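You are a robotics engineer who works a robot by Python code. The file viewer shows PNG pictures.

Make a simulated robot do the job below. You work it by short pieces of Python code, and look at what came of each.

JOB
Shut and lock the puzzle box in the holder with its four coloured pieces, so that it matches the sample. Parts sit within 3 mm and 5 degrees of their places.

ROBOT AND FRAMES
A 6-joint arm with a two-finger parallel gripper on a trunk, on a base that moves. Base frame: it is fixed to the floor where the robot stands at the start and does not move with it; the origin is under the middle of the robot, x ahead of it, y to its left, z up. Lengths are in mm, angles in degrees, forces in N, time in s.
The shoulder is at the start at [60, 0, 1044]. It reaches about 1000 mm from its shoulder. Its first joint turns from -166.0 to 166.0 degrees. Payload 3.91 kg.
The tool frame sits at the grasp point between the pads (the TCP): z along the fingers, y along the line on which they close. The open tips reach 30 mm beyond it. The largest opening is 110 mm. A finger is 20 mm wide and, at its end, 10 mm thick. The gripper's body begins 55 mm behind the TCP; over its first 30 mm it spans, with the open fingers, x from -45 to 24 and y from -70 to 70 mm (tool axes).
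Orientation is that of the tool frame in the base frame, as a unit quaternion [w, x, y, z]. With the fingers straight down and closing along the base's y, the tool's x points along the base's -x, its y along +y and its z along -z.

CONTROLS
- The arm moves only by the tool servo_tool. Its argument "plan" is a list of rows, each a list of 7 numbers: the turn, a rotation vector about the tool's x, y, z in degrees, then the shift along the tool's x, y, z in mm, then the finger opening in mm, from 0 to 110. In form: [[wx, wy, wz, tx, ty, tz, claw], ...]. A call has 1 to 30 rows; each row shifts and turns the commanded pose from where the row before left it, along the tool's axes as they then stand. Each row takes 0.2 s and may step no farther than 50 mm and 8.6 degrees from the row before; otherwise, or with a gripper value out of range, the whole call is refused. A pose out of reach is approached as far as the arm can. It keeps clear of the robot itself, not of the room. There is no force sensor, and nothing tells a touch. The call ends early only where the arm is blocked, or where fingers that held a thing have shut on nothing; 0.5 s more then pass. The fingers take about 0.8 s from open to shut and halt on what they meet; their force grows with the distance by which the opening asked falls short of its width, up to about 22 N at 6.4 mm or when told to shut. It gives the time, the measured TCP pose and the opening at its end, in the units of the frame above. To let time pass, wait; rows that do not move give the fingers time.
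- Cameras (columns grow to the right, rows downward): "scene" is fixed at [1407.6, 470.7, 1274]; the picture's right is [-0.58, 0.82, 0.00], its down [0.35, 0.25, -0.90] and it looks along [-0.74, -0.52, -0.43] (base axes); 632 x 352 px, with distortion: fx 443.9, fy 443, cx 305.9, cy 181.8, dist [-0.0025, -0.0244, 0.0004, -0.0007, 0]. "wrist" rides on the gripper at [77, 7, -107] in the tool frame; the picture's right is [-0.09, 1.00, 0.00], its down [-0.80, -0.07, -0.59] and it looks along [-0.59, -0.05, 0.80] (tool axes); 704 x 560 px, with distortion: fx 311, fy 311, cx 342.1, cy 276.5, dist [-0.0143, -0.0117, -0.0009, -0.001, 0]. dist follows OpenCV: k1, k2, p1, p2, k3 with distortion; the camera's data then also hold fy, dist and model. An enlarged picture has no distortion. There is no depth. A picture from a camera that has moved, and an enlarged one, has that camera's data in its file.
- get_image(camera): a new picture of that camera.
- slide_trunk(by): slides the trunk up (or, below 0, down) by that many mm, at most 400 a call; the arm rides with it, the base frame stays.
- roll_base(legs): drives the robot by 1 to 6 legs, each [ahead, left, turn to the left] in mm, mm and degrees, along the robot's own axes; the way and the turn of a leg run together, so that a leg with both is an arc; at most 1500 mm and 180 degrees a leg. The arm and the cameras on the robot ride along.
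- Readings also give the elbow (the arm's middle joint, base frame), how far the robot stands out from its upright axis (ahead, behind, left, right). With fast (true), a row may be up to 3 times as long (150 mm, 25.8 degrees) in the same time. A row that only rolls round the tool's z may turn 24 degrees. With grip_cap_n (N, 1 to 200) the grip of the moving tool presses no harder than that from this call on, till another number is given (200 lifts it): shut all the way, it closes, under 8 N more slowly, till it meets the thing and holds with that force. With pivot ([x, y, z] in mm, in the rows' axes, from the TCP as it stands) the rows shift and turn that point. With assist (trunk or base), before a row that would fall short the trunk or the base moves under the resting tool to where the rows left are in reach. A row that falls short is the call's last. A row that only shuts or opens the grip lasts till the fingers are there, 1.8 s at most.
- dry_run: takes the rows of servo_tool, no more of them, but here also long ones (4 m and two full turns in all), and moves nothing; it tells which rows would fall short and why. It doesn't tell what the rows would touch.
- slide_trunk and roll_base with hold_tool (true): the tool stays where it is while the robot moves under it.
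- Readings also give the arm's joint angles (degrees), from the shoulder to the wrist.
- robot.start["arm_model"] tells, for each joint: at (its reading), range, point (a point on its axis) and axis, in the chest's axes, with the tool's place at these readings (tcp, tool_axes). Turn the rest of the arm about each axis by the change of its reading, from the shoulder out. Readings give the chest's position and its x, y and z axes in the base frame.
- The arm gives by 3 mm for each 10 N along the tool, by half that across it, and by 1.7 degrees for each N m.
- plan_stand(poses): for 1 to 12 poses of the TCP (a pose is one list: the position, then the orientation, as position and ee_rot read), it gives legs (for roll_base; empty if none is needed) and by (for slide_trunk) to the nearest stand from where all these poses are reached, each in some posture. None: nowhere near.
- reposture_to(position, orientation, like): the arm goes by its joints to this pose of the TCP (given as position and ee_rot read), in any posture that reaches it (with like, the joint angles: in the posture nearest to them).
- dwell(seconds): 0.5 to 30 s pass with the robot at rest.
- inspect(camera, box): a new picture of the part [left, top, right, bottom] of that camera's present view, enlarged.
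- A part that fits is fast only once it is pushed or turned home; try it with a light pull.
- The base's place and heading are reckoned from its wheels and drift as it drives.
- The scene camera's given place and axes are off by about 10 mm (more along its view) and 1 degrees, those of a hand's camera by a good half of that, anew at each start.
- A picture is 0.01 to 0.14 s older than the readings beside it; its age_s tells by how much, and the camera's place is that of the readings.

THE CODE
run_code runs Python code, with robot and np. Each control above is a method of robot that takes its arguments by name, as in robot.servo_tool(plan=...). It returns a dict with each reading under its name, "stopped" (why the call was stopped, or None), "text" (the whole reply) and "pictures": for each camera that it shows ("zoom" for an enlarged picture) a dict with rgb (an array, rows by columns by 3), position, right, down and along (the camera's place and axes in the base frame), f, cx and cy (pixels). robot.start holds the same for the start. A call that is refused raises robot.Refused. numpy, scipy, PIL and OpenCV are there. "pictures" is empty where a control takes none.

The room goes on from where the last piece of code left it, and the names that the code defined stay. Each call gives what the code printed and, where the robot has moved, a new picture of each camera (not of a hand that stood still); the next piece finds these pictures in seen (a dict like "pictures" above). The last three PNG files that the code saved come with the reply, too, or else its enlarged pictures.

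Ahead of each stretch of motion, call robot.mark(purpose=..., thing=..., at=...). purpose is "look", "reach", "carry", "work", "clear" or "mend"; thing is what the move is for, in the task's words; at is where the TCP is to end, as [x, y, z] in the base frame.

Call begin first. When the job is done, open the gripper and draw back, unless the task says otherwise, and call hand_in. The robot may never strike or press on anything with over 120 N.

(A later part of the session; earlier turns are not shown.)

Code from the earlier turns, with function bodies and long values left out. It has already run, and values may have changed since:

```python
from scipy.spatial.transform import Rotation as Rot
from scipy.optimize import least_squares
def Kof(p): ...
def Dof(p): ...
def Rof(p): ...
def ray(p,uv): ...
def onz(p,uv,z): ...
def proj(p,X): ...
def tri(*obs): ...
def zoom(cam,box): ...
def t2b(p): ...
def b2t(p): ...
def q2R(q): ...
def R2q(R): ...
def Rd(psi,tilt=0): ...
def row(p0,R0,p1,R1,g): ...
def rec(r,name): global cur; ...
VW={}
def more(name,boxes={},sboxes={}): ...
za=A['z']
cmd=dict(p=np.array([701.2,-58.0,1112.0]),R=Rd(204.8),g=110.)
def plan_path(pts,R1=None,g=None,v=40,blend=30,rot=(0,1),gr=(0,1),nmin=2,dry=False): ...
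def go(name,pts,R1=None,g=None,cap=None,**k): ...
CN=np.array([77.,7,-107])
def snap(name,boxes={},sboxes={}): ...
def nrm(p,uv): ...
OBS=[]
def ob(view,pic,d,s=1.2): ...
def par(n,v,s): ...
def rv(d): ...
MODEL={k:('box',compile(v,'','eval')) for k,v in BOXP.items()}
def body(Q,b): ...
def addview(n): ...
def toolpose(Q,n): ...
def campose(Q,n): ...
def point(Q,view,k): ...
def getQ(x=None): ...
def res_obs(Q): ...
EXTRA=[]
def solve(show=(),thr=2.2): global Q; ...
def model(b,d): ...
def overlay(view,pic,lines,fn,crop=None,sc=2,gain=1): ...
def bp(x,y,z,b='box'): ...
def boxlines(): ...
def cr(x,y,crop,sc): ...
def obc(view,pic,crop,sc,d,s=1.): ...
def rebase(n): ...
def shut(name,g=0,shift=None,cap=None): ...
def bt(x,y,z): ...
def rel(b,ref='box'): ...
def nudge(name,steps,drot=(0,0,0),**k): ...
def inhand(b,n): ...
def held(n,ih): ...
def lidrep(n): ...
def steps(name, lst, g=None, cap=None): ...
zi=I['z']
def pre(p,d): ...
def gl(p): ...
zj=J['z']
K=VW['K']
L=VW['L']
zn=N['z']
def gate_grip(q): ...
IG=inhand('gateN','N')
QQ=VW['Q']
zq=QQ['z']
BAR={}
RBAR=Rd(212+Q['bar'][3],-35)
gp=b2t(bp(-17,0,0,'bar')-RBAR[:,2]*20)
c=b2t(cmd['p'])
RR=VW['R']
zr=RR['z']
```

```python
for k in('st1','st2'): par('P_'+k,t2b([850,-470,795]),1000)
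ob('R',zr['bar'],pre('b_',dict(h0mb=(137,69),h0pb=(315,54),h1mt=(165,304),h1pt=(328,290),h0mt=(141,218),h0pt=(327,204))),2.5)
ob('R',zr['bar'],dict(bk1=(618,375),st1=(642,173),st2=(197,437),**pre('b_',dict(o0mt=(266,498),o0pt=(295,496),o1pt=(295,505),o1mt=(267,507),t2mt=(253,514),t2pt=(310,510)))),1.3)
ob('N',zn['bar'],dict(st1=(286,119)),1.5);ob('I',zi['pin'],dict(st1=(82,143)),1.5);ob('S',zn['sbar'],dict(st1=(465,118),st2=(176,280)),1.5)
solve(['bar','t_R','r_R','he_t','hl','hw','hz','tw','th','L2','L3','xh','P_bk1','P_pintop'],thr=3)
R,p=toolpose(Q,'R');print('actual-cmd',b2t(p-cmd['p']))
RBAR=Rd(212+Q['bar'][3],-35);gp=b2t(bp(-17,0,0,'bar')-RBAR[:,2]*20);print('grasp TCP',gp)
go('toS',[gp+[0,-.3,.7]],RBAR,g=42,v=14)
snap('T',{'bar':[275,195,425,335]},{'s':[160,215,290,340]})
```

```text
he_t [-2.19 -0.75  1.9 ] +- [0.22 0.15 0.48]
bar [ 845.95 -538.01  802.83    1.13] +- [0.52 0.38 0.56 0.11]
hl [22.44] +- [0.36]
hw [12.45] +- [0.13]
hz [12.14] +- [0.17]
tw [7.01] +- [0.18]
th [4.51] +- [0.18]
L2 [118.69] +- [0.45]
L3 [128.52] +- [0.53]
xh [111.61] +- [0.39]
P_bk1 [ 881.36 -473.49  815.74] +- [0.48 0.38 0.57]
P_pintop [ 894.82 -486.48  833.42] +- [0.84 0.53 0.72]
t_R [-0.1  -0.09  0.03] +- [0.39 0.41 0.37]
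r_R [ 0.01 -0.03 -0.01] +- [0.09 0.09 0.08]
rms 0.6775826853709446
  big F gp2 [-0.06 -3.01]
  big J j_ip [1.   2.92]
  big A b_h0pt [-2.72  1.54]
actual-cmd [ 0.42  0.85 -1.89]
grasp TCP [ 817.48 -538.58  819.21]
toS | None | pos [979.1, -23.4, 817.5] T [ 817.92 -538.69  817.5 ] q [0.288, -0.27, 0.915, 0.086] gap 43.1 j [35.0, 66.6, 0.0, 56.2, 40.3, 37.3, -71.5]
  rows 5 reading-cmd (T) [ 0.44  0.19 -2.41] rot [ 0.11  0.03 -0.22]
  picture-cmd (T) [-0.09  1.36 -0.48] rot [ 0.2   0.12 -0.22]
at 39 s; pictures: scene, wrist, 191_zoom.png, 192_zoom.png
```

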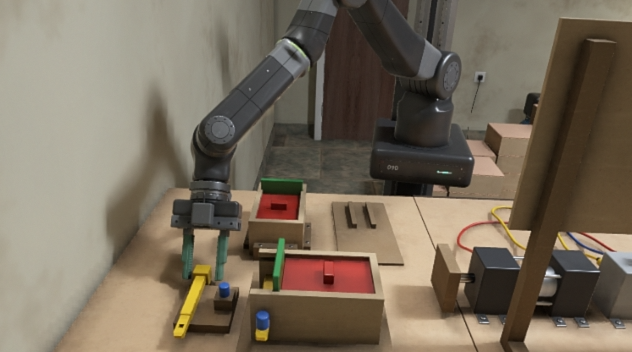

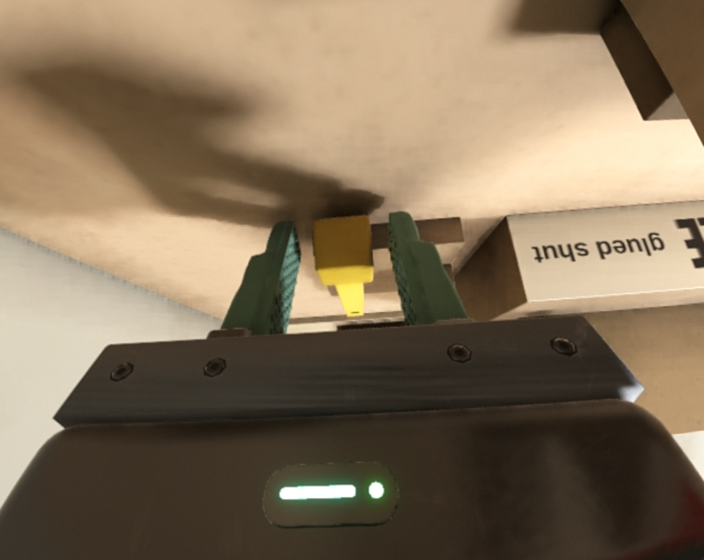

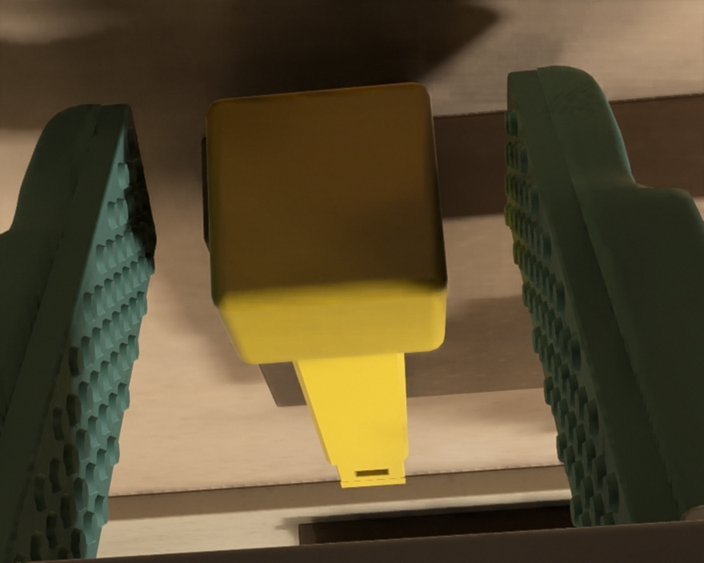

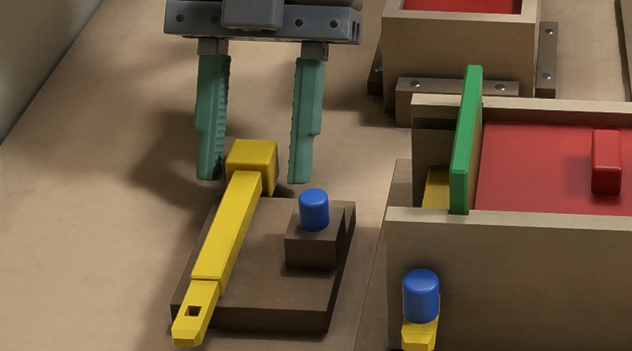

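```python
T=VW['T'];addview('T');zt=T['z']
ob('T',zt['bar'],pre('b_',dict(h0mb=(209,100),h0pb=(426,84),h1mt=(243,363),h1pt=(442,349),h0mt=(215,302),h0pt=(444,286))),3)
ob('T',zt['bar'],dict(st2=(276,406),**pre('b_',dict(o0mt=(354,471),o0pt=(388,469),o1pt=(388,475),o1mt=(356,477),t2mt=(340,483),t2pt=(406,479)))),1.3)
for k in('ra1','ra2','rb1','rb2','rb3'): par('P_'+k,t2b([580,-260,798]),1000)
ob('J',zj['mat'],dict(ra1=(177,247),ra2=(593,283),rb1=(238,400),rb2=(603,429),rb3=(251,432)),1.5)
ob('K',K['w'],dict(ra1=(69,127.5),ra2=(219,137.5),rb1=(90.5,185),rb2=(226,196.5)),.9)
ob('L',L['w'],dict(ra1=(33,139),ra2=(202.5,150),rb1=(62,203),rb2=(212.5,213)),.9)
ob('S',zj['s2'],dict(rb1=(168,38),rb3=(143,37)),1.5)
solve(['bar','t_T','P_ra1','P_ra2','P_rb1','P_rb2','P_rb3','hw','hz','lid','lt'],thr=3)
R,p=toolpose(Q,'T');Rb,pb=body(Q,'bar');print('TCP in bar',Rb.T@(p-pb),'low corner',Rb.T@(p+R@[10,0,30]-pb),'front corner',Rb.T@(p+R@[-10,0,30]-pb))
print('hole',b2t(bp(16.75,50,-44.8,'box3')))
```

```text
lid [ 578.32 -257.6   804.11    3.17] +- [0.23 0.27 0.58 0.08]
lt [5.97] +- [0.13]
bar [ 845.83 -537.75  803.05    1.14] +- [0.51 0.31 0.5  0.09]
hw [12.46] +- [0.1]
hz [12.25] +- [0.13]
t_T [ 0.1  -0.35 -0.42] +- [0.43 0.36 0.33]
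P_ra1 [ 529.5  -235.75  799.15] +- [2.17 3.04 4.22]
P_ra2 [ 628.63 -230.07  797.78] +- [0.51 1.65 3.87]
P_rb1 [ 530.85 -276.19  797.98] +- [0.54 0.77 0.97]
P_rb2 [ 630.61 -270.13  798.84] +- [0.4  2.56 4.27]
P_rb3 [ 531.54 -285.87  798.2 ] +- [0.61 0.79 0.97]
rms 0.6651363076491517
  big F gp2 [-0.05 -3.02]
  big J j_ip [1.   2.93]
  big A b_h0pt [-2.68  1.57]
TCP in bar [-28.08  -0.15  15.01] low corner [-19.13  -0.11 -15.32] front corner [-2.72 -0.2  -3.89]
hole [ 587.27 -379.41  810.5 ]
at 39 s; pictures: none, as the robot has not moved
```

```python
shut('grip bar',0,[-.5,0,2.6,34])
if 22<cur['finger_gap']<28:
    snap('U',{'bar':[275,195,425,335]});addview('U');Q=getQ()
    IB=inhand('bar','U');print(IB)
    def bar_target(tipy,pitch,ih,dz=0,b='box3'):
        Rb,pb=body(Q,b);Rbar=Rb@rv([0,0,-90])@rv([0,pitch,0])
        o=pb+Rb@np.array([16.75,45,-44.8+dz])-Rbar[:,0]*(Q['L3']+tipy-45)
        Rt=Rbar@ih[0].T;return Rt,o-Rt@ih[1]
    Rt,pt=bar_target(60,2.5,IB,dz=1);tgt=b2t(pt);print(tgt)
    c=b2t(cmd['p'])
    way=[[c[0],c[1],935],[690,-400,940],[tgt[0],tgt[1]+6,925],tgt]
    rows,_,_,_=plan_path([t2b(p) for p in way],Rt,v=34,blend=[45,60,50],rot=(.14,.78))
    p,R=cmd['p'],cmd['R']
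    for r_ in rows:
        p=p+R@np.array(r_[3:6]);R=R@rv(r_[:3]);o=p+R@IB[1]
        print('head',b2t(o).round(),'tip',b2t(o+R@IB[0][:,0]*129).round(),'cam',b2t(p+R@CN).round(),'body',b2t(p+R@[24,70,-55]).round())
    print(robot.dry_run(plan=rows)['text'])
```

```text
grip bar | None | pos [978.6, -23.1, 820.8] T [ 817.66 -538.17  820.8 ] q [0.286, -0.271, 0.915, 0.083] gap 24.6 j [34.9, 66.1, 0.0, 56.7, 40.0, 37.0, -71.4]
  picture-cmd (T) [ 1.17  1.79 -1.25] rot [-0.08  0.21 -0.29]
(array([[-0.82,  0.  , -0.57],
       [ 0.  ,  1.  , -0.  ],
       [ 0.57, -0.  , -0.82]]), array([-12.7 ,  -0.51,  30.69]))
[ 584.98 -214.07  836.94]
head [ 845. -539.  818.] tip [ 974. -536.  818.] cam [ 692. -534.  879.] body [ 764. -470.  867.]
head [ 845. -539.  844.] tip [ 974. -536.  845.] cam [ 692. -534.  906.] body [ 764. -470.  893.]
head [ 845. -539.  877.] tip [ 974. -536.  878.] cam [ 692. -534.  939.] body [ 764. -470.  926.]
head [ 837. -533.  907.] tip [ 965. -544.  907.] cam [ 686. -512.  969.] body [ 764. -456.  957.]
head [ 815. -514.  918.] tip [ 941. -543.  918.] cam [ 669. -473.  980.] body [ 755. -428.  968.]
head [ 792. -494.  919.] tip [ 912. -540.  918.] cam [ 653. -432.  982.] body [ 744. -400.  969.]
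head [ 768. -473.  920.] tip [ 880. -536.  918.] cam [ 639. -392.  983.] body [ 734. -373.  971.]
head [ 743. -452.  920.] tip [ 846. -530.  918.] cam [ 628. -354.  985.] body [ 724. -348.  972.]
head [ 720. -429.  920.] tip [ 811. -521.  918.] cam [ 619. -316.  986.] body [ 716. -324.  972.]
head [ 698. -404.  919.] tip [ 775. -508.  916.] cam [ 615. -279.  985.] body [ 709. -300.  971.]
head [ 677. -378.  918.] tip [ 739. -492.  914.] cam [ 613. -242.  984.] body [ 703. -277.  970.]
head [ 658. -351.  915.] tip [ 703. -472.  911.] cam [ 613. -208.  983.] body [ 698. -254.  968.]
head [ 638. -323.  913.] tip [ 666. -449.  908.] cam [ 615. -175.  981.] body [ 691. -233.  966.]
head [ 619. -294.  910.] tip [ 628. -423.  905.] cam [ 616. -145.  979.] body [ 684. -213.  963.]
head [ 601. -266.  907.] tip [ 604. -395.  901.] cam [ 607. -116.  976.] body [ 671. -188.  960.]
head [ 588. -243.  889.] tip [ 591. -371.  884.] cam [594. -93. 958.] body [ 658. -165.  942.]
head [ 585. -238.  857.] tip [ 587. -367.  852.] cam [590. -89. 926.] body [ 654. -161.  910.]
head [ 585. -240.  831.] tip [ 587. -369.  825.] cam [590. -91. 900.] body [ 654. -163.  884.]
head [ 585. -241.  818.] tip [ 587. -370.  812.] cam [590. -92. 886.] body [ 654. -163.  871.]
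would fall short: row 9, 19 (row 9: the arm can't take that pose from this posture; short by 30.0 mm and 7.0 degrees; another posture of the arm reaches the last pose; with assist the robot looks for a place from which the rows are in reach)
at 40 s; pictures: scene, wrist, 196_zoom.png
```

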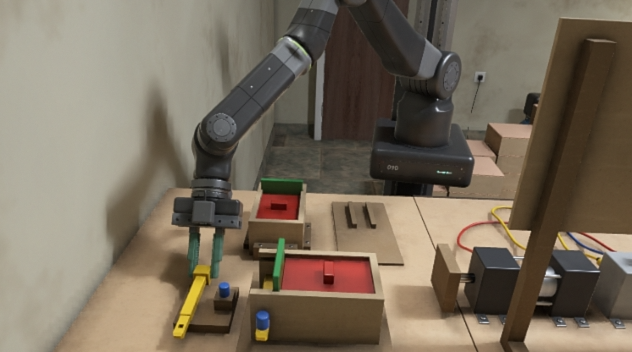

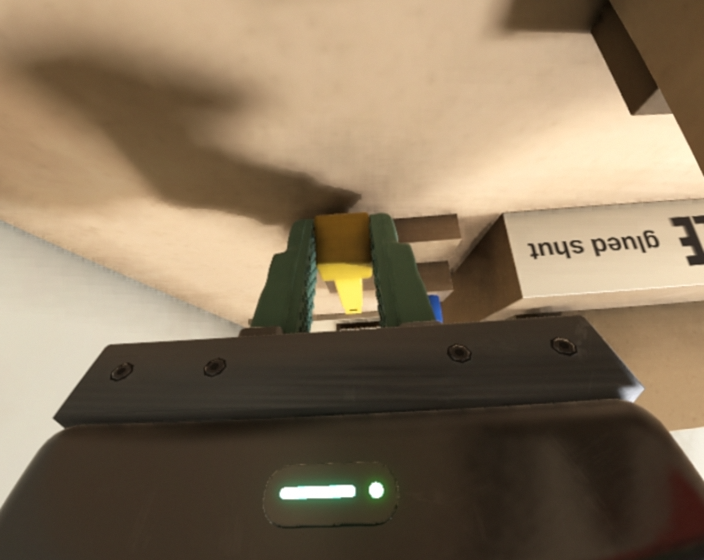

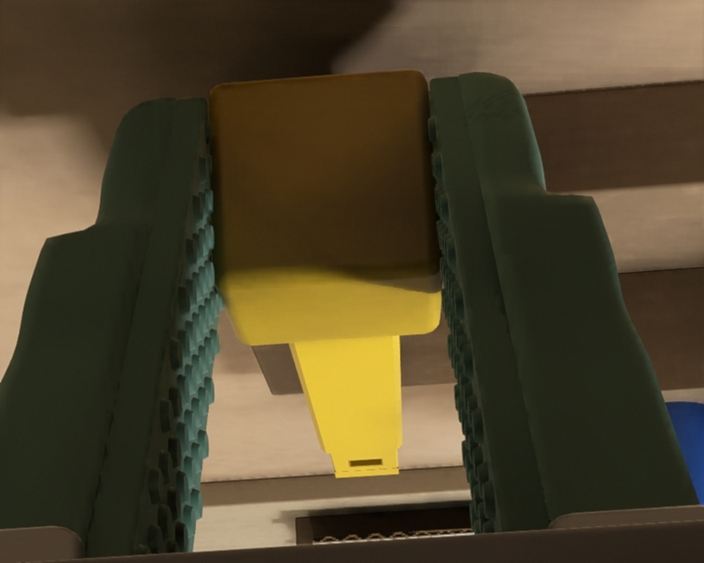

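```python
AM=robot.start['arm_model'];JI=[0,1,3,4,5,6]
def fk(q):
    R=np.eye(3);t=np.zeros(3)
    for k,i in enumerate(JI):
        a=np.array(AM['axis'][i]);a=a/np.linalg.norm(a);c=np.array(AM['point'][i]);Ri=rv(a*(q[k]-AM['at'][i]))
        t=t+R@(c-Ri@c);R=R@Ri
    Rc=np.array(cur['chest axes']).T
    return Rc@R@np.array(AM['tool_axes']).T,Rc@(R@np.array(AM['tcp'])+t)+np.array(cur['chest position'])
def ik(R,p,q0):
    def f(q):
        Rq,pq=fk(q);return np.r_[pq-p,3*np.degrees(Rot.from_matrix(Rq@R.T).as_rotvec())]
    r=least_squares(f,q0);return r.x,np.linalg.norm(r.fun)
def jnow(): return np.array(cur['joint angles'])[JI]
print(fk(jnow())[1],cur['position'])
def jpath(rows,ih=None):
    p,R=cmd['p'],cmd['R'];q=jnow()
    for r_ in rows:
        p=p+R@np.array(r_[3:6]);R=R@rv(r_[:3]);q,e=ik(R,p,q)
        if ih is None: print(q.round(),round(e,1),b2t(p).round())
        else:
            o=p+R@ih[1];print(q.round(),round(e,1),'head',b2t(o).round(),'tip',b2t(o+R@ih[0][:,0]*129).round())
    return q
q=jpath(rows,IB)
for ty,pi in[(60,2.5),(20,2.5),(-20,1),(-78,0)]:
    R_,p_=bar_target(ty,pi,IB);print(ty,ik(R_,p_,[0,50,115,-80,35,150]),ik(R_,p_,[0,50,115,100,-35,-30]))
```

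```text
[977.85 -23.96 821.16] [978.6, -23.1, 820.8]
[ 35.  65.  57.  39.  38. -70.] 0.0 head [ 845. -539.  818.] tip [ 974. -536.  818.]
[ 35.  62.  57.  38.  40. -68.] 0.0 head [ 845. -539.  844.] tip [ 974. -536.  845.]
[ 35.  59.  57.  36.  42. -66.] 0.0 head [ 845. -539.  877.] tip [ 974. -536.  878.]
[ 34.  55.  62.  33.  38. -57.] 0.0 head [ 837. -533.  907.] tip [ 965. -544.  907.]
[ 32.  50.  70.  29.  31. -47.] 0.0 head [ 815. -514.  918.] tip [ 941. -543.  918.]
[ 29.  46.  79.  23.  23. -33.] 0.0 head [ 792. -494.  919.] tip [ 912. -540.  918.]
[ 26.  43.  88.   9.  15. -12.] 0.0 head [ 768. -473.  920.] tip [ 880. -536.  918.]
[ 24.  41. 101. -34.   6.  39.] 0.0 head [ 743. -452.  920.] tip [ 846. -530.  918.]
[  31.   39.  109. -111.    4.  118.] 0.0 head [ 720. -429.  920.] tip [ 811. -521.  918.]
[  26.   37.  114. -103.   11.  121.] 0.0 head [ 698. -404.  919.] tip [ 775. -508.  916.]
[ 20.  35. 118. -95.  18. 125.] 0.0 head [ 677. -378.  918.] tip [ 739. -492.  914.]
[ 14.  34. 120. -85.  24. 129.] 0.0 head [ 658. -351.  915.] tip [ 703. -472.  911.]
[  7.  34. 122. -75.  30. 133.] 0.0 head [ 638. -323.  913.] tip [ 666. -449.  908.]
[  1.  33. 123. -65.  35. 137.] 0.0 head [ 619. -294.  910.] tip [ 628. -423.  905.]
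[ -5.  33. 125. -61.  37. 142.] 0.0 head [ 601. -266.  907.] tip [ 604. -395.  901.]
[ -8.  35. 128. -65.  36. 150.] 0.0 head [ 588. -243.  889.] tip [ 591. -371.  884.]
[ -7.  40. 130. -76.  33. 162.] 0.0 head [ 585. -238.  857.] tip [ 587. -367.  852.]
[ -4.  45. 130. -86.  32. 170.] 0.0 head [ 585. -240.  831.] tip [ 587. -369.  825.]
[ -3.  48. 130. -90.  32. 175.] 0.0 head [ 585. -241.  818.] tip [ 587. -370.  812.]
60 (array([ -3.16,  47.75, 129.65, -90.56,  32.16, 174.98]), np.float64(1.7752129288078879e-10)) (array([  1.96,  44.83, 111.22, 116.3 , -35.94, -43.1 ]), np.float64(2.7077419535861244e-11))
20 (array([  5.48,  48.16, 128.58, -98.2 ,  31.67, 173.81]), np.float64(1.4130296292872367e-13)) (array([  8.37,  45.22, 110.02, 113.1 , -33.88, -46.33]), np.float64(5.278828163438147e-12))
-20 (array([  12.72,   49.57,  126.77, -105.26,   32.65,  173.52]), np.float64(5.454575217390756e-13)) (array([ 13.31,  46.6 , 108.16, 108.42, -33.12, -46.8 ]), np.float64(4.2205972615926565e-11))
-78 (array([  22.11,   50.61,  123.04, -111.27,   32.02,  169.46]), np.float64(1.407390379787745e-13)) (array([ 21.04,  47.73, 104.66, 105.25, -31.17, -51.72]), np.float64(4.0720881316413e-13))
at 40 s; pictures: none, as the robot has not moved
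```

```python
def jsim(rows,dz,p,R,q):
    out=[]
    q,e=ik(R,p-[0,0,dz],q)
    for r_ in rows:
        p=p+R@np.array(r_[3:6]);R=R@rv(r_[:3]);q,e=ik(R,p-[0,0,dz],q);out.append(q)
    return np.array(out)
for dz in(-100,-140,-180):
    qs=jsim(rows,dz,cmd['p'],cmd['R'],jnow());print(dz,'min j6',qs[:,4].min().round(),'max step',np.abs(np.diff(qs,axis=0)).max(0).round(),'end',qs[-1].round())
    R_,p_=bar_target(-78,0,IB);print('   home',ik(R_,p_-[0,0,dz],qs[-1])[0].round())
    for z in(850,910): print('   pin',z,ik(Rd(213),t2b([895,-487,z-dz]),[27,60,40,0,70,-35]))
```

```text
-100 min j6 22.0 max step [ 5.  5.  9. 17.  7. 26.] end [-10.  30. 127. -57.  39. 142.]
   home [ 16.  34. 123. -80.  32. 139.]
   pin 850 (array([ 20.6 ,  70.18,  24.53,  -0.01,  85.22, -28.79]), np.float64(1.6019881924628738e-13))
   pin 910 (array([ 20.6 ,  68.08,  19.29,  -0.01,  92.55, -28.79]), np.float64(1.2732343321542447e-13))
-140 min j6 29.0 max step [ 5.  5.  9. 13.  7. 21.] end [-11.  23. 125. -48.  45. 132.]
   home [ 14.  29. 121. -67.  35. 126.]
   pin 850 (array([ 20.6 ,  68.62,  21.36,  -0.01,  89.95, -28.79]), np.float64(1.8906773820361137e-13))
   pin 910 (array([ 20.6 ,  67.65,  13.86,  -0.01,  98.41, -28.79]), np.float64(1.7278013175697293e-12))
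-180 min j6 35.0 max step [ 5.  5.  9. 11.  7. 19.] end [-12.  18. 122. -43.  52. 124.]
   home [ 12.  23. 119. -57.  40. 115.]
   pin 850 (array([ 20.6 ,  67.75,  16.82,  -0.01,  95.36, -28.79]), np.float64(1.59843100406769e-13))
   pin 910 (array([ 20.6 ,  68.59,   5.62,  -0.01, 105.72, -28.79]), np.float64(1.313621970921517e-13))
at 40 s; pictures: none, as the robot has not moved
```

```python
robot.mark(purpose='carry',thing='yellow bar',at=list(pt))
c=b2t(cmd['p'])
go('lift bar',[[c[0],c[1],900],[c[0]-12,c[1]+8,928]],v=30,blend=25)
b4=np.array(cur['position'])
r=rec(robot.slide_trunk(by=-100,hold_tool=True),'trunk');print(r['text']);print(b2t(np.array(r['position'])-b4))
snap('V',{'bar':[275,195,425,335]})
```

```text
lift bar | None | pos [964.4, -23.2, 924.7] T [ 805.56 -530.73  924.7 ] q [0.286, -0.27, 0.915, 0.083] gap 24.6 j [34.7, 55.4, 0.0, 60.4, 34.7, 42.7, -64.3]
  rows 6 reading-cmd (T) [ 0.58  0.15 -3.3 ] rot [-0.15  0.33 -0.3 ]
trunk | None | pos [964.9, -23.0, 926.3] T [ 806.09 -530.82  926.3 ] q [0.287, -0.272, 0.915, 0.084] gap 24.6 j [34.4, 47.9, 0.0, 57.3, 29.3, 51.5, -56.4]
clock: 43.9
position: [964.9, -23.0, 926.3]
ee_rot: [0.287, -0.272, 0.915, 0.084]
finger_gap: 24.6
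joint angles: [34.4, 47.9, 0.0, 57.3, 29.3, 51.5, -56.4]
elbow: [551.9, 25.8, 1267.7]
trunk travel left (down, up): [-359.0, 181.0]
robot x, y, heading: [216.9, 45.1, 24.7]
stands out: [677.0, 280.0, 280.0, 447.0]
chest position: [218.2, 46.5, 944.4]
chest axes: [[0.9077, 0.4196, -0.0013], [-0.4196, 0.9077, 0.0013], [0.0017, -0.0006, 1.0]]
[ 0.53 -0.1   1.6 ]
  picture-cmd (T) [ 0.73  1.88 -0.72] rot [-0.04  0.43 -0.22]
at 44 s; pictures: scene, wrist, 203_zoom.png
```

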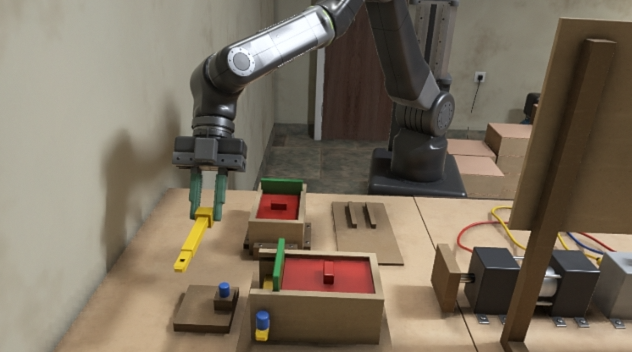

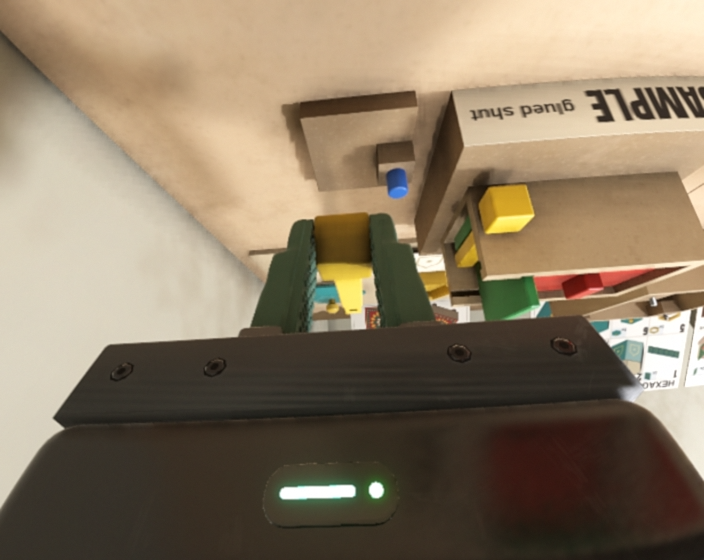

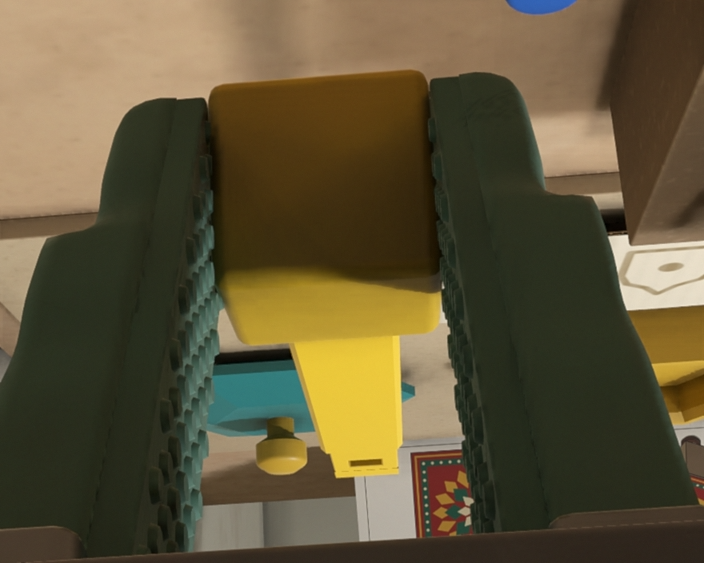

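```python
more('V',{'pin':[295,85,445,205],'smp':[435,160,655,336]})
Rt,pt=bar_target(62,2.5,IB,dz=2);tgt=b2t(pt)
go('toW',[[690,-400,940],[tgt[0],tgt[1]+7,928],tgt],Rt,v=32,blend=[60,45],rot=(0,.75))
snap('W',{'bar':[275,195,425,335]})
```

```text
toW | None | pos [610.2, 130.1, 834.2] T [ 586.42 -213.03  834.2 ] q [0.243, 0.458, 0.845, -0.133] gap 24.6 j [-9.6, 30.3, 0.0, 127.5, -58.0, 38.9, 142.9]
  rows 17 reading-cmd (T) [ 1.48 -0.95 -3.82] rot [ 0.07 -0.01  0.26]
  picture-cmd (T) [ 0.99  0.61 -1.16] rot [-0.    0.04  0.16]
at 48 s; pictures: scene, wrist, 205_zoom.png, 206_zoom.png, 210_zoom.png
```

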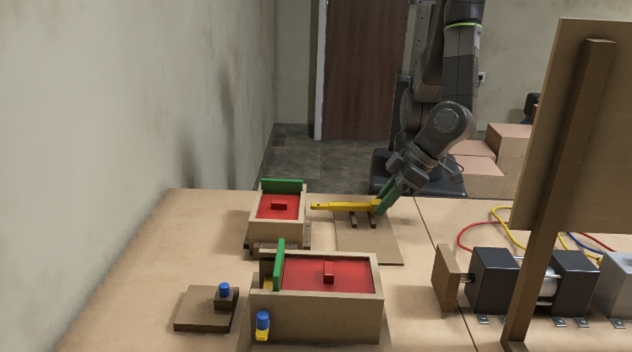

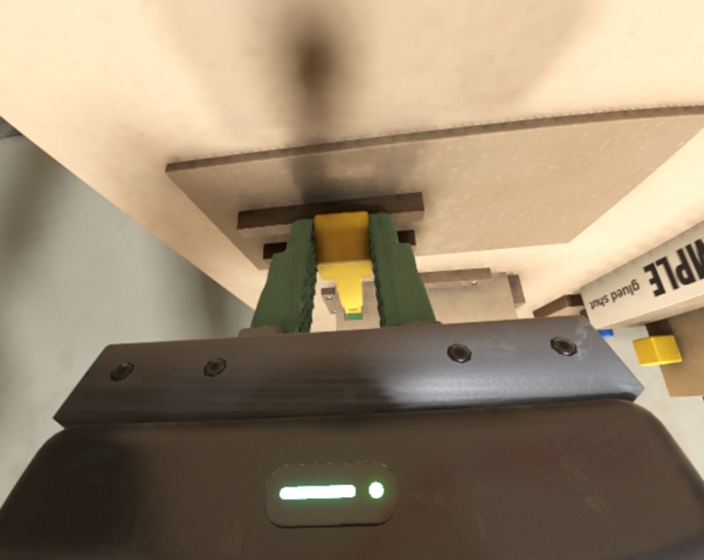

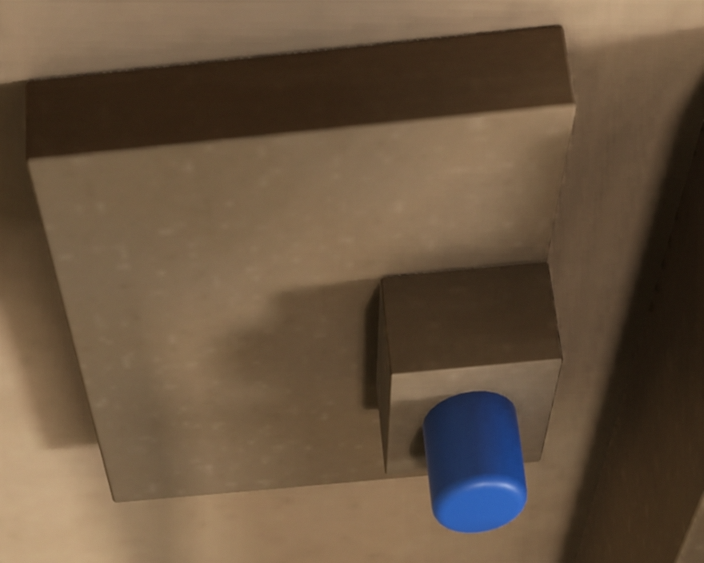

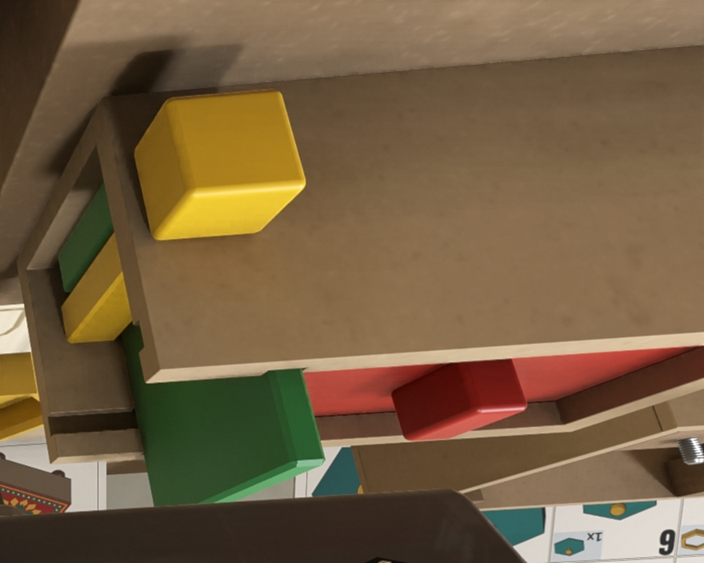

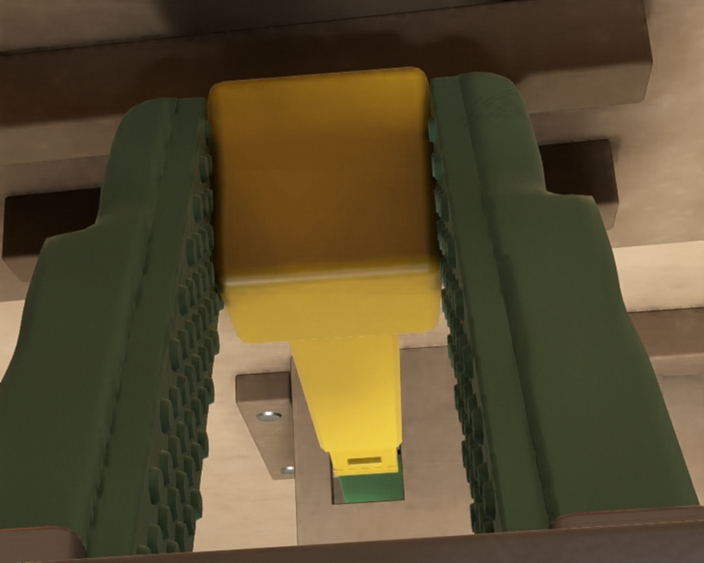

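```python
Wv=VW['W'];addview('W');zw_=Wv['z']
more('W',{'tip':[292,245,412,341],'r':[410,225,550,337]},{'s':[295,180,400,238]})
```

```text
at 48 s; pictures: 212_zoom.png, 213_zoom.png, 214_zoom.png
```

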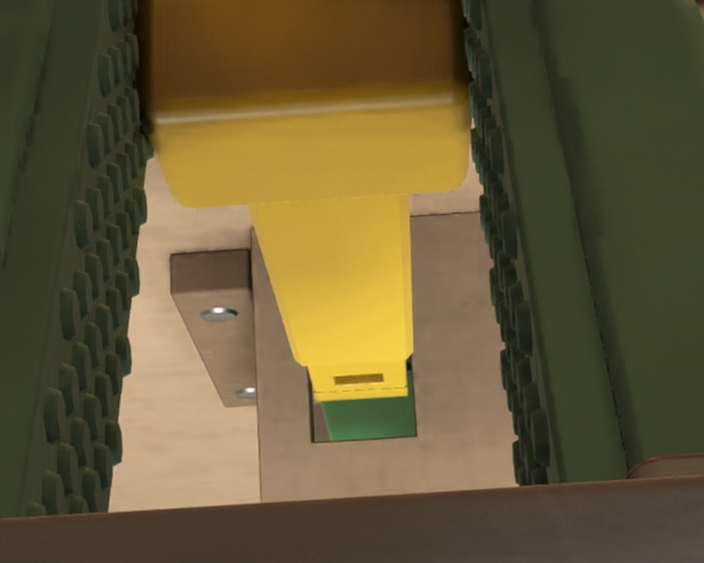

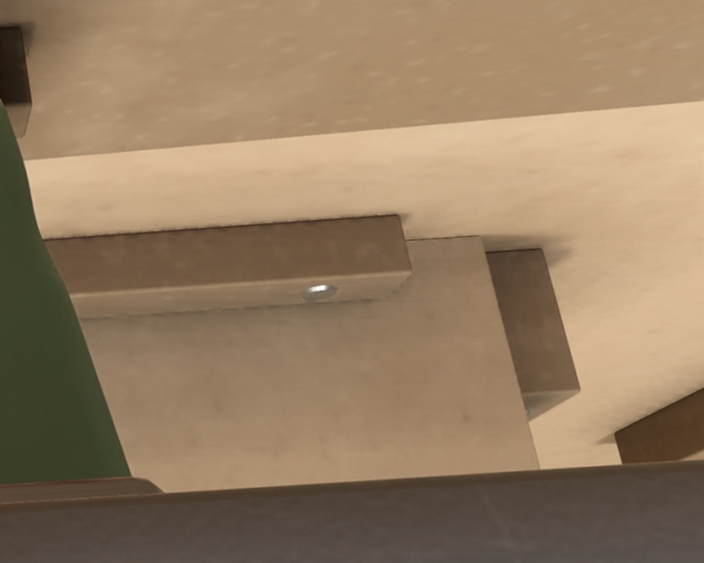

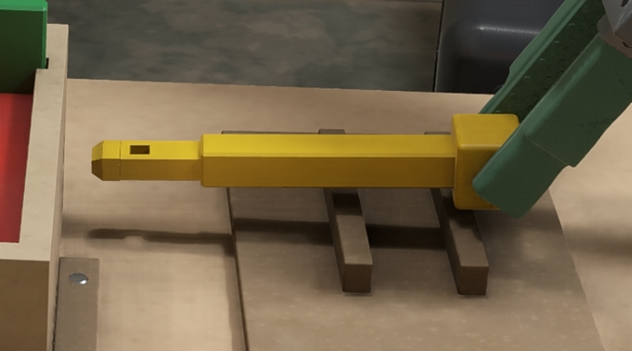

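```python
par('barW',[586,-242,816,2,2,-89],50);model('barW',pre('w_',BAR))
model('box3',{'3bpb':'L,W,-H'})
ob('W',zw_['tip'],dict(sc2=(218,314),**pre('3',dict(hp4=(311,443),hp3=(417,436),fpb=(251,228))),**pre('w_',dict(o0mt=(333,376),o0pt=(383,373),o1pt=(384,382),o1mt=(335,385),t2mt=(313,393),t2pt=(408,387)))),1.3)
ob('W',zw_['bar'],pre('w_',dict(h0mb=(210,83),h0pb=(424,68),h1mt=(239,342),h1pt=(437,329),h0mt=(218,283),h0pt=(437,267))),3)
ob('W',zw_['r'],{'sc4':(320,292),'3bpb':(481,236)},1.3)
ob('W',Wv['w'],dict(m2=(165,173),m1=(256,268.5),ra1=(237,227),ra2=(424.5,209)),.9)
ob('S',zw_['s'],pre('w_',dict(h1mt=(454,115),h0mt=(516,115),h1pt=(459,148),h1pb=(456,207),s1mt=(202,135),s1pt=(202,156),s1pb=(202,186))),2.2)
ob('S',zw_['s'],dict(sc3=(78,279),ra2=(488,266),rb2=(371,264),**pre('w_',dict(t2mt=(121,141),t2pt=(120,159),t2pb=(120,181),o0mt=(151,145),o1mt=(130,145),o0pt=(151,154),o1pt=(130,154),ept=(92,162),epb=(92,173),emt=(92,149)))),1.3)
ob('S',zr['sbox'],pre('3',dict(bmo=(113,303),bmi=(151,289),bpi=(409,298),bpo=(440,316),fpo=(458,84))),1.3)
solve(['barW','box3','t_W','r_W','L3','L1','xh','bh','bw','hz','hz1','hz2','P_rb2','P_ra2'],thr=3)
IB=inhand('barW','W')
def barrep(n,ih,b='box3'):
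    R,p=toolpose(Q,n);Rb,pb=body(Q,b);M=Rb.T@R@ih[0];o=Rb.T@(p+R@ih[1]-pb)
    print('origin',o,'tip',o+M[:,0]*Q['L3'],'rot err (box axes)',np.degrees(Rot.from_matrix(M@rv([0,0,90])).as_rotvec()),'actual-cmd',Rb.T@(p-cmd['p']),Rb.T@np.degrees(Rot.from_matrix(R@cmd['R'].T).as_rotvec()))
barrep('W',IB);print(np.round(IB[0],4).tolist(),IB[1])
```

```text
hz1 [-52.05] +- [0.17]
hz2 [-37.39] +- [0.15]
hz [12.26] +- [0.1]
bw [7.64] +- [0.27]
bh [6.41] +- [0.27]
L1 [89.41] +- [0.38]
L3 [128.71] +- [0.37]
xh [111.56] +- [0.31]
box3 [ 571.57 -429.63  855.37    1.07] +- [0.23 0.3  0.43 0.1 ]
P_ra2 [ 628.35 -230.3   797.67] +- [0.33 0.38 0.64]
P_rb2 [ 630.27 -270.74  797.92] +- [0.38 0.47 0.72]
t_W [-0.3   0.05 -0.03] +- [0.3  0.34 0.3 ]
r_W [ 0.   -0.02 -0.05] +- [0.08 0.07 0.08]
barW [ 586.25 -240.4   816.31    2.22    2.11  -89.35] +- [0.29 0.4  0.48 0.37 0.36 0.11]
rms 0.6629473326993407
  big F gp2 [-0.08 -3.01]
  big J j_ip [1.01 2.92]
  big A b_h0pt [-2.75  1.64]
  big W m1 [2.99 0.83]
origin [ 18.22 188.92 -39.06] tip [ 17.23  60.37 -45.25] rot err (box axes) [ 2.76 -0.1  -0.44] actual-cmd [ 0.94 -0.14 -2.52] [ 0.04 -0.01  0.15]
[[-0.8197, -0.0067, -0.5728], [-0.0053, 1.0, -0.004], [0.5728, -0.0003, -0.8197]] [-13.64  -0.05  31.27]
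at 48 s; pictures: none, as the robot has not moved
```

```python
def bar_pose(oy,pitch,dx=0,dz=0,b='box3'):
    Rb,pb=body(Q,b);Rbar=Rb@rv([0,0,-90])@rv([0,pitch,0])
    return Rbar,pb+Rb@np.array([16.75+dx,45,-44.7+dz])-Rbar[:,0]*(oy-45)
def follow(name,n,ih,poses,extra=(0,0,0)):
    Ra,pa=toolpose(Q,n);dp=cmd['p']-pa+body(Q,'box3')[0]@np.array(extra,float);dR=cmd['R']@Ra.T
    p,R=cmd['p'],cmd['R'];rows=[]
    for Ro,o in poses:
        Rt=Ro@ih[0].T;q=o-Rt@ih[1]+dp;Rt=dR@Rt;rows.append(row(p,R,q,Rt,cmd['g']));p,R=q,Rt
    d=robot.dry_run(plan=rows)['text']
    if 'every row is in reach' not in d: print('NOT RUN',d);return
    r=robot.servo_tool(plan=rows);cmd.update(p=p,R=R);rec(r,name)
    print('  reading-cmd (T)',b2t(np.array(r['position'])-p),'rot',b2t(np.degrees(Rot.from_matrix(q2R(r['ee_rot'])@R.T).as_rotvec())))
Ro,o=bar_pose(50.3,0);robot.mark(purpose='work',thing='yellow bar',at=list(o-Ro@IB[0].T@IB[1]))
follow('toX','W',IB,[bar_pose(y,p,dx) for y,p,dx in[(186,2.7,.4),(181,2.6,.2),(174,2.5,.2),(165,2.3,.2),(155,2.1,.2),(147,2,.2),(143,2,.2)]])
snap('X',{'r':[410,225,550,337]});more('X',{'tip':[292,245,412,341],'r':[410,225,590,337]},{'s':[280,180,385,238]})
```

```text
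toX | None | pos [633.0, 90.8, 832.6] T [ 584.93 -258.44  832.6 ] q [0.25, 0.454, 0.844, -0.135] gap 24.6 j [-0.1, 31.3, 0.0, 127.6, -66.9, 35.8, 142.1]
  reading-cmd (T) [ 0.59 -0.61 -2.83] rot [-0.04 -0.18  0.2 ]
  picture-cmd (T) [ 0.05  0.71 -1.  ] rot [-0.02 -0.05  0.11]
at 50 s; pictures: scene, wrist, 219_zoom.png, 220_zoom.png, 221_zoom.png
```

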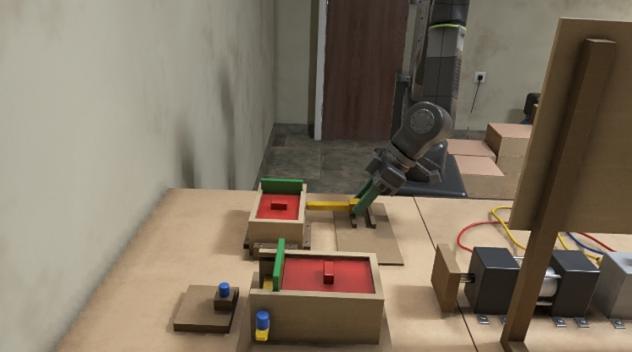

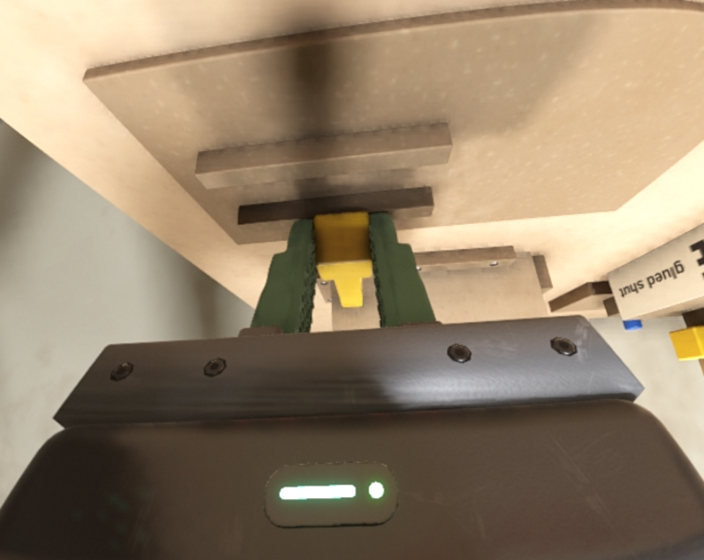

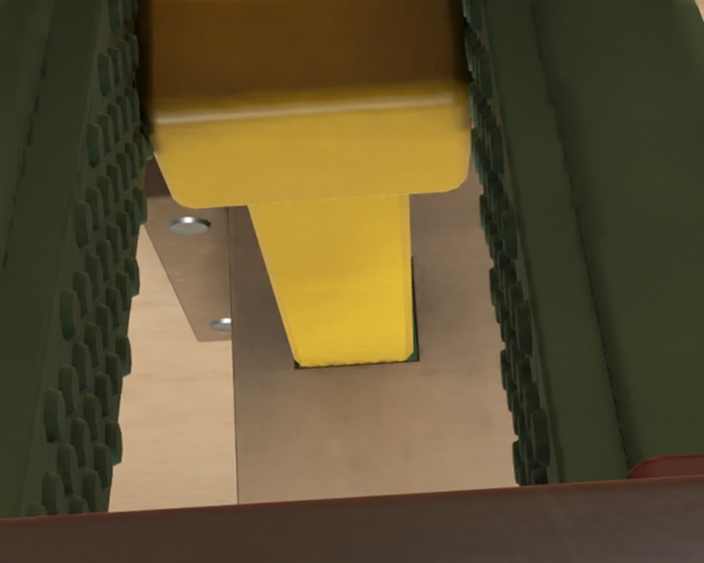

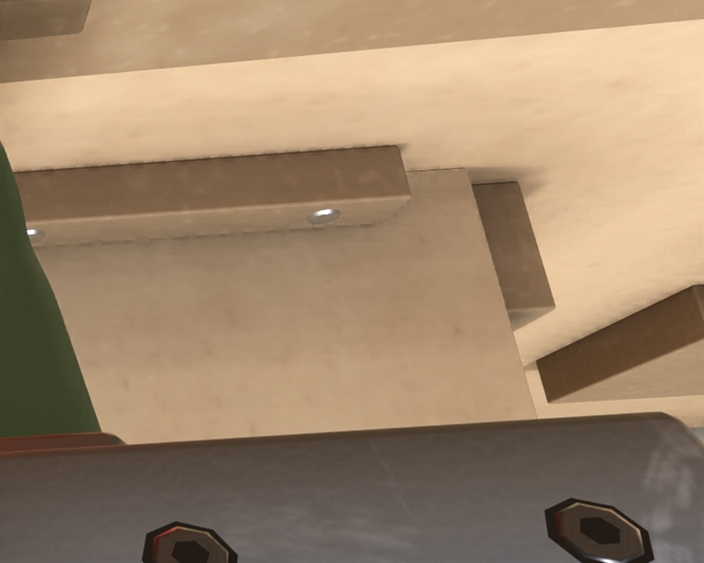

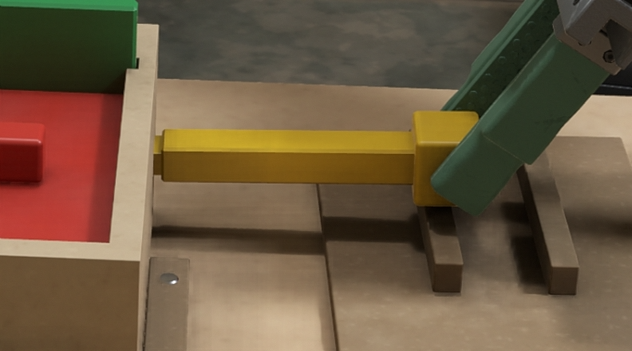

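```python
X=VW['X'];addview('X');zx=X['z']
ob('X',zx['tip'],dict(sc2=(189,226),sc1=(223,325),**pre('3',dict(hp4=(294,369),hp3=(420,361),hp2=(413,256)))),1.2)
ob('X',zx['r'],{'sc4':(324,217),'3bpb':(467,168)},1.3)
ob('X',X['w'],dict(m2=(82.5,78),m1=(238,244.5),ra1=(194.5,174),ra2=(452,143.5),rb1=(237,223.5),rb2=(434,205)),.9)
solve(['t_X','r_X','hz1','hz2'],thr=3);barrep('X',IB)
R,p=held('X',IB);Rb,pb=rel('box3');R,p=Rb.T@R,Rb.T@(p-pb);print('shoulder',p+R[:,0]*Q['L1'])
```

```text
hz1 [-52.14] +- [0.16]
hz2 [-37.35] +- [0.14]
t_X [ 0.02 -0.75 -0.09] +- [0.24 0.3  0.25]
r_X [0.06 0.02 0.05] +- [0.08 0.07 0.07]
rms 0.6660997565518442
  big F gp2 [-0.08 -3.02]
  big J j_ip [1.   2.91]
  big A b_h0pt [-2.76  1.64]
  big W m1 [3.01 1.05]
origin [ 16.34 142.34 -40.61] tip [ 16.48  13.7  -45.09] rot err (box axes) [ 1.99 -0.08  0.06] actual-cmd [ 0.33 -0.7  -2.01] [ 0.03 -0.09  0.21]
shoulder [ 16.44  52.98 -43.72]
at 50 s; pictures: none, as the robot has not moved
```

```python
follow('toY','X',IB,[bar_pose(y,p) for y,p in[(141.5,1.9),(140,1.8),(137.5,1.8),(134,1.8),(128,1.7),(120,1.5),(111,.9),(103,.4),(97,0),(94,0)]])
snap('Y');more('Y',{'tip':[292,235,412,331],'r':[410,205,630,337]},{'s':[255,175,360,233]})
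```

```text
toY | None | pos [659.6, 51.2, 827.6] T [ 586.5  -306.11  827.6 ] q [0.265, 0.452, 0.84, -0.144] gap 24.6 j [8.9, 33.8, 0.0, 126.4, -78.0, 34.2, 144.5]
  reading-cmd (T) [ 0.81 -0.6  -2.74] rot [-0.11 -0.19  0.23]
  picture-cmd (T) [ 0.79  1.59 -1.4 ] rot [-0.3  -0.03  0.05]
at 53 s; pictures: scene, wrist, 226_zoom.png, 227_zoom.png, 228_zoom.png
```

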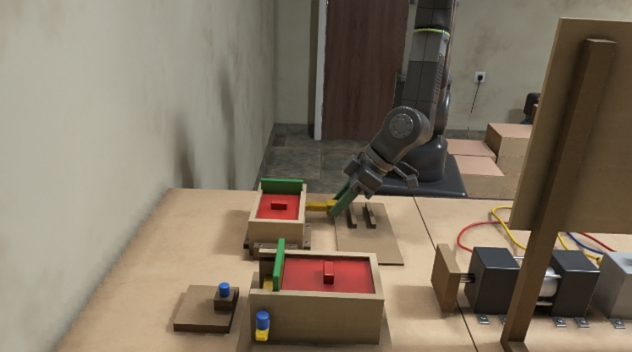

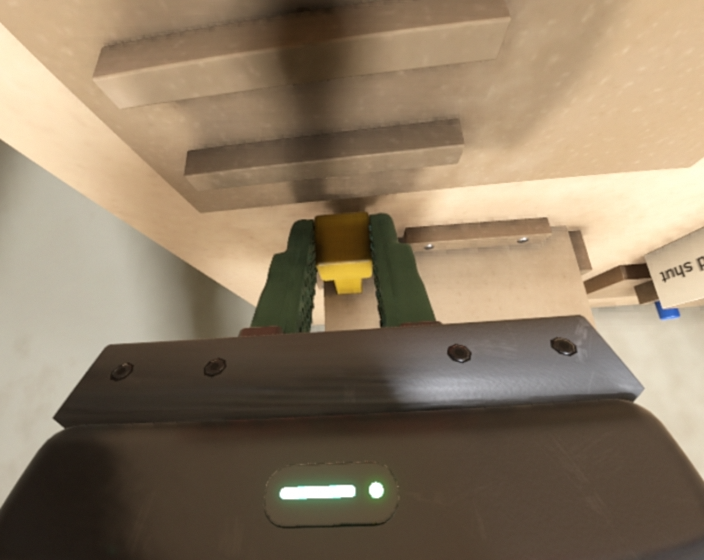

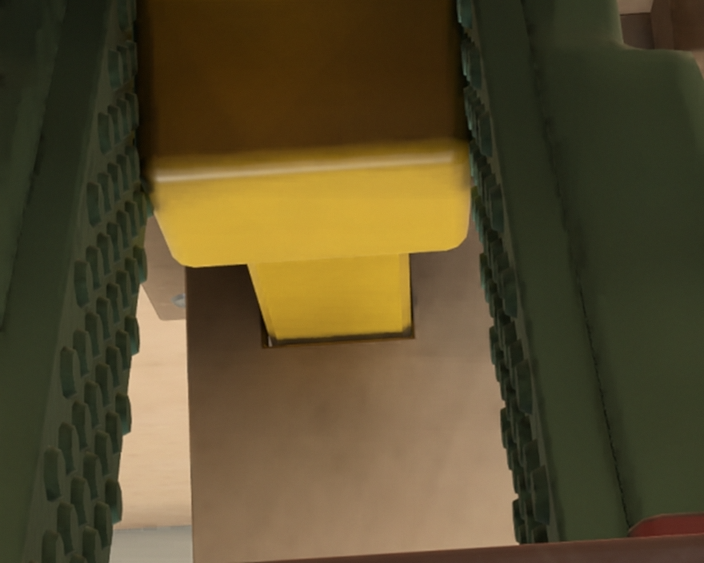

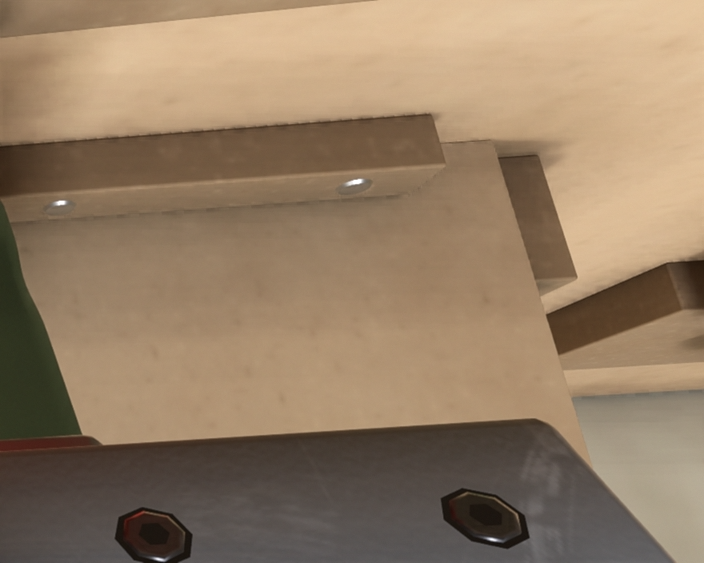

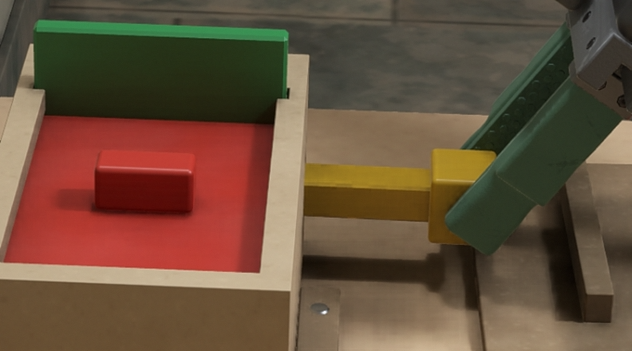

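```python
Y=VW['Y'];addview('Y');zy=Y['z']
ob('Y',zy['tip'],pre('3',dict(hp4=(261,349),hp3=(415,338))),1.2)
ob('Y',zy['r'],{'sc4':(355,187),'sc3':(60,209),'3bpb':(493,140)},1.3)
ob('Y',Y['w'],dict(m1=(200.5,212.5),ra1=(92.5,78),ra2=(511,15),rb1=(184,176),rb2=(464.5,144)),.9)
solve(['t_Y','r_Y'],thr=3.3);barrep('Y',IB)
R,p=held('Y',IB);Rb,pb=rel('box3');R,p=Rb.T@R,Rb.T@(p-pb);tip=p+R[:,0]*Q['L3']
if abs(tip[0]-16.7)<1.5 and abs(tip[2]+44.75)<1.5:
    follow('toZ','Y',IB,[bar_pose(y,0) for y in(92,89,86,82,77,70,63,58,54,52,50.5)])
    snap('Z');more('Z',{'tip':[282,205,422,317],'r':[410,175,690,337]},{'s':[230,175,335,233]})
```

```text
t_Y [-0.22  0.   -0.57] +- [0.21 0.25 0.23]
r_Y [ 0.07 -0.01  0.02] +- [0.08 0.07 0.07]
rms 0.6626620826200853
  big W m1 [3.11 1.2 ]
origin [ 17.    95.1  -45.37] tip [ 16.86 -33.6  -45.  ] rot err (box axes) [-0.17 -0.02 -0.06] actual-cmd [ 0.59  0.49 -2.64] [-0.14 -0.12  0.15]
toZ | None | pos [683.7, 13.7, 828.3] T [ 587.07 -350.69  828.3 ] q [0.261, 0.452, 0.841, -0.143] gap 24.6 j [16.7, 34.7, 0.0, 123.4, -80.7, 31.6, 139.3]
  reading-cmd (T) [ 0.81 -0.52 -2.79] rot [ 0.19 -0.08  0.18]
  picture-cmd (T) [ 0.47 -0.33 -2.16] rot [ 0.1  -0.1   0.14]
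at 55 s; pictures: scene, wrist, 233_zoom.png, 234_zoom.png, 235_zoom.png
```

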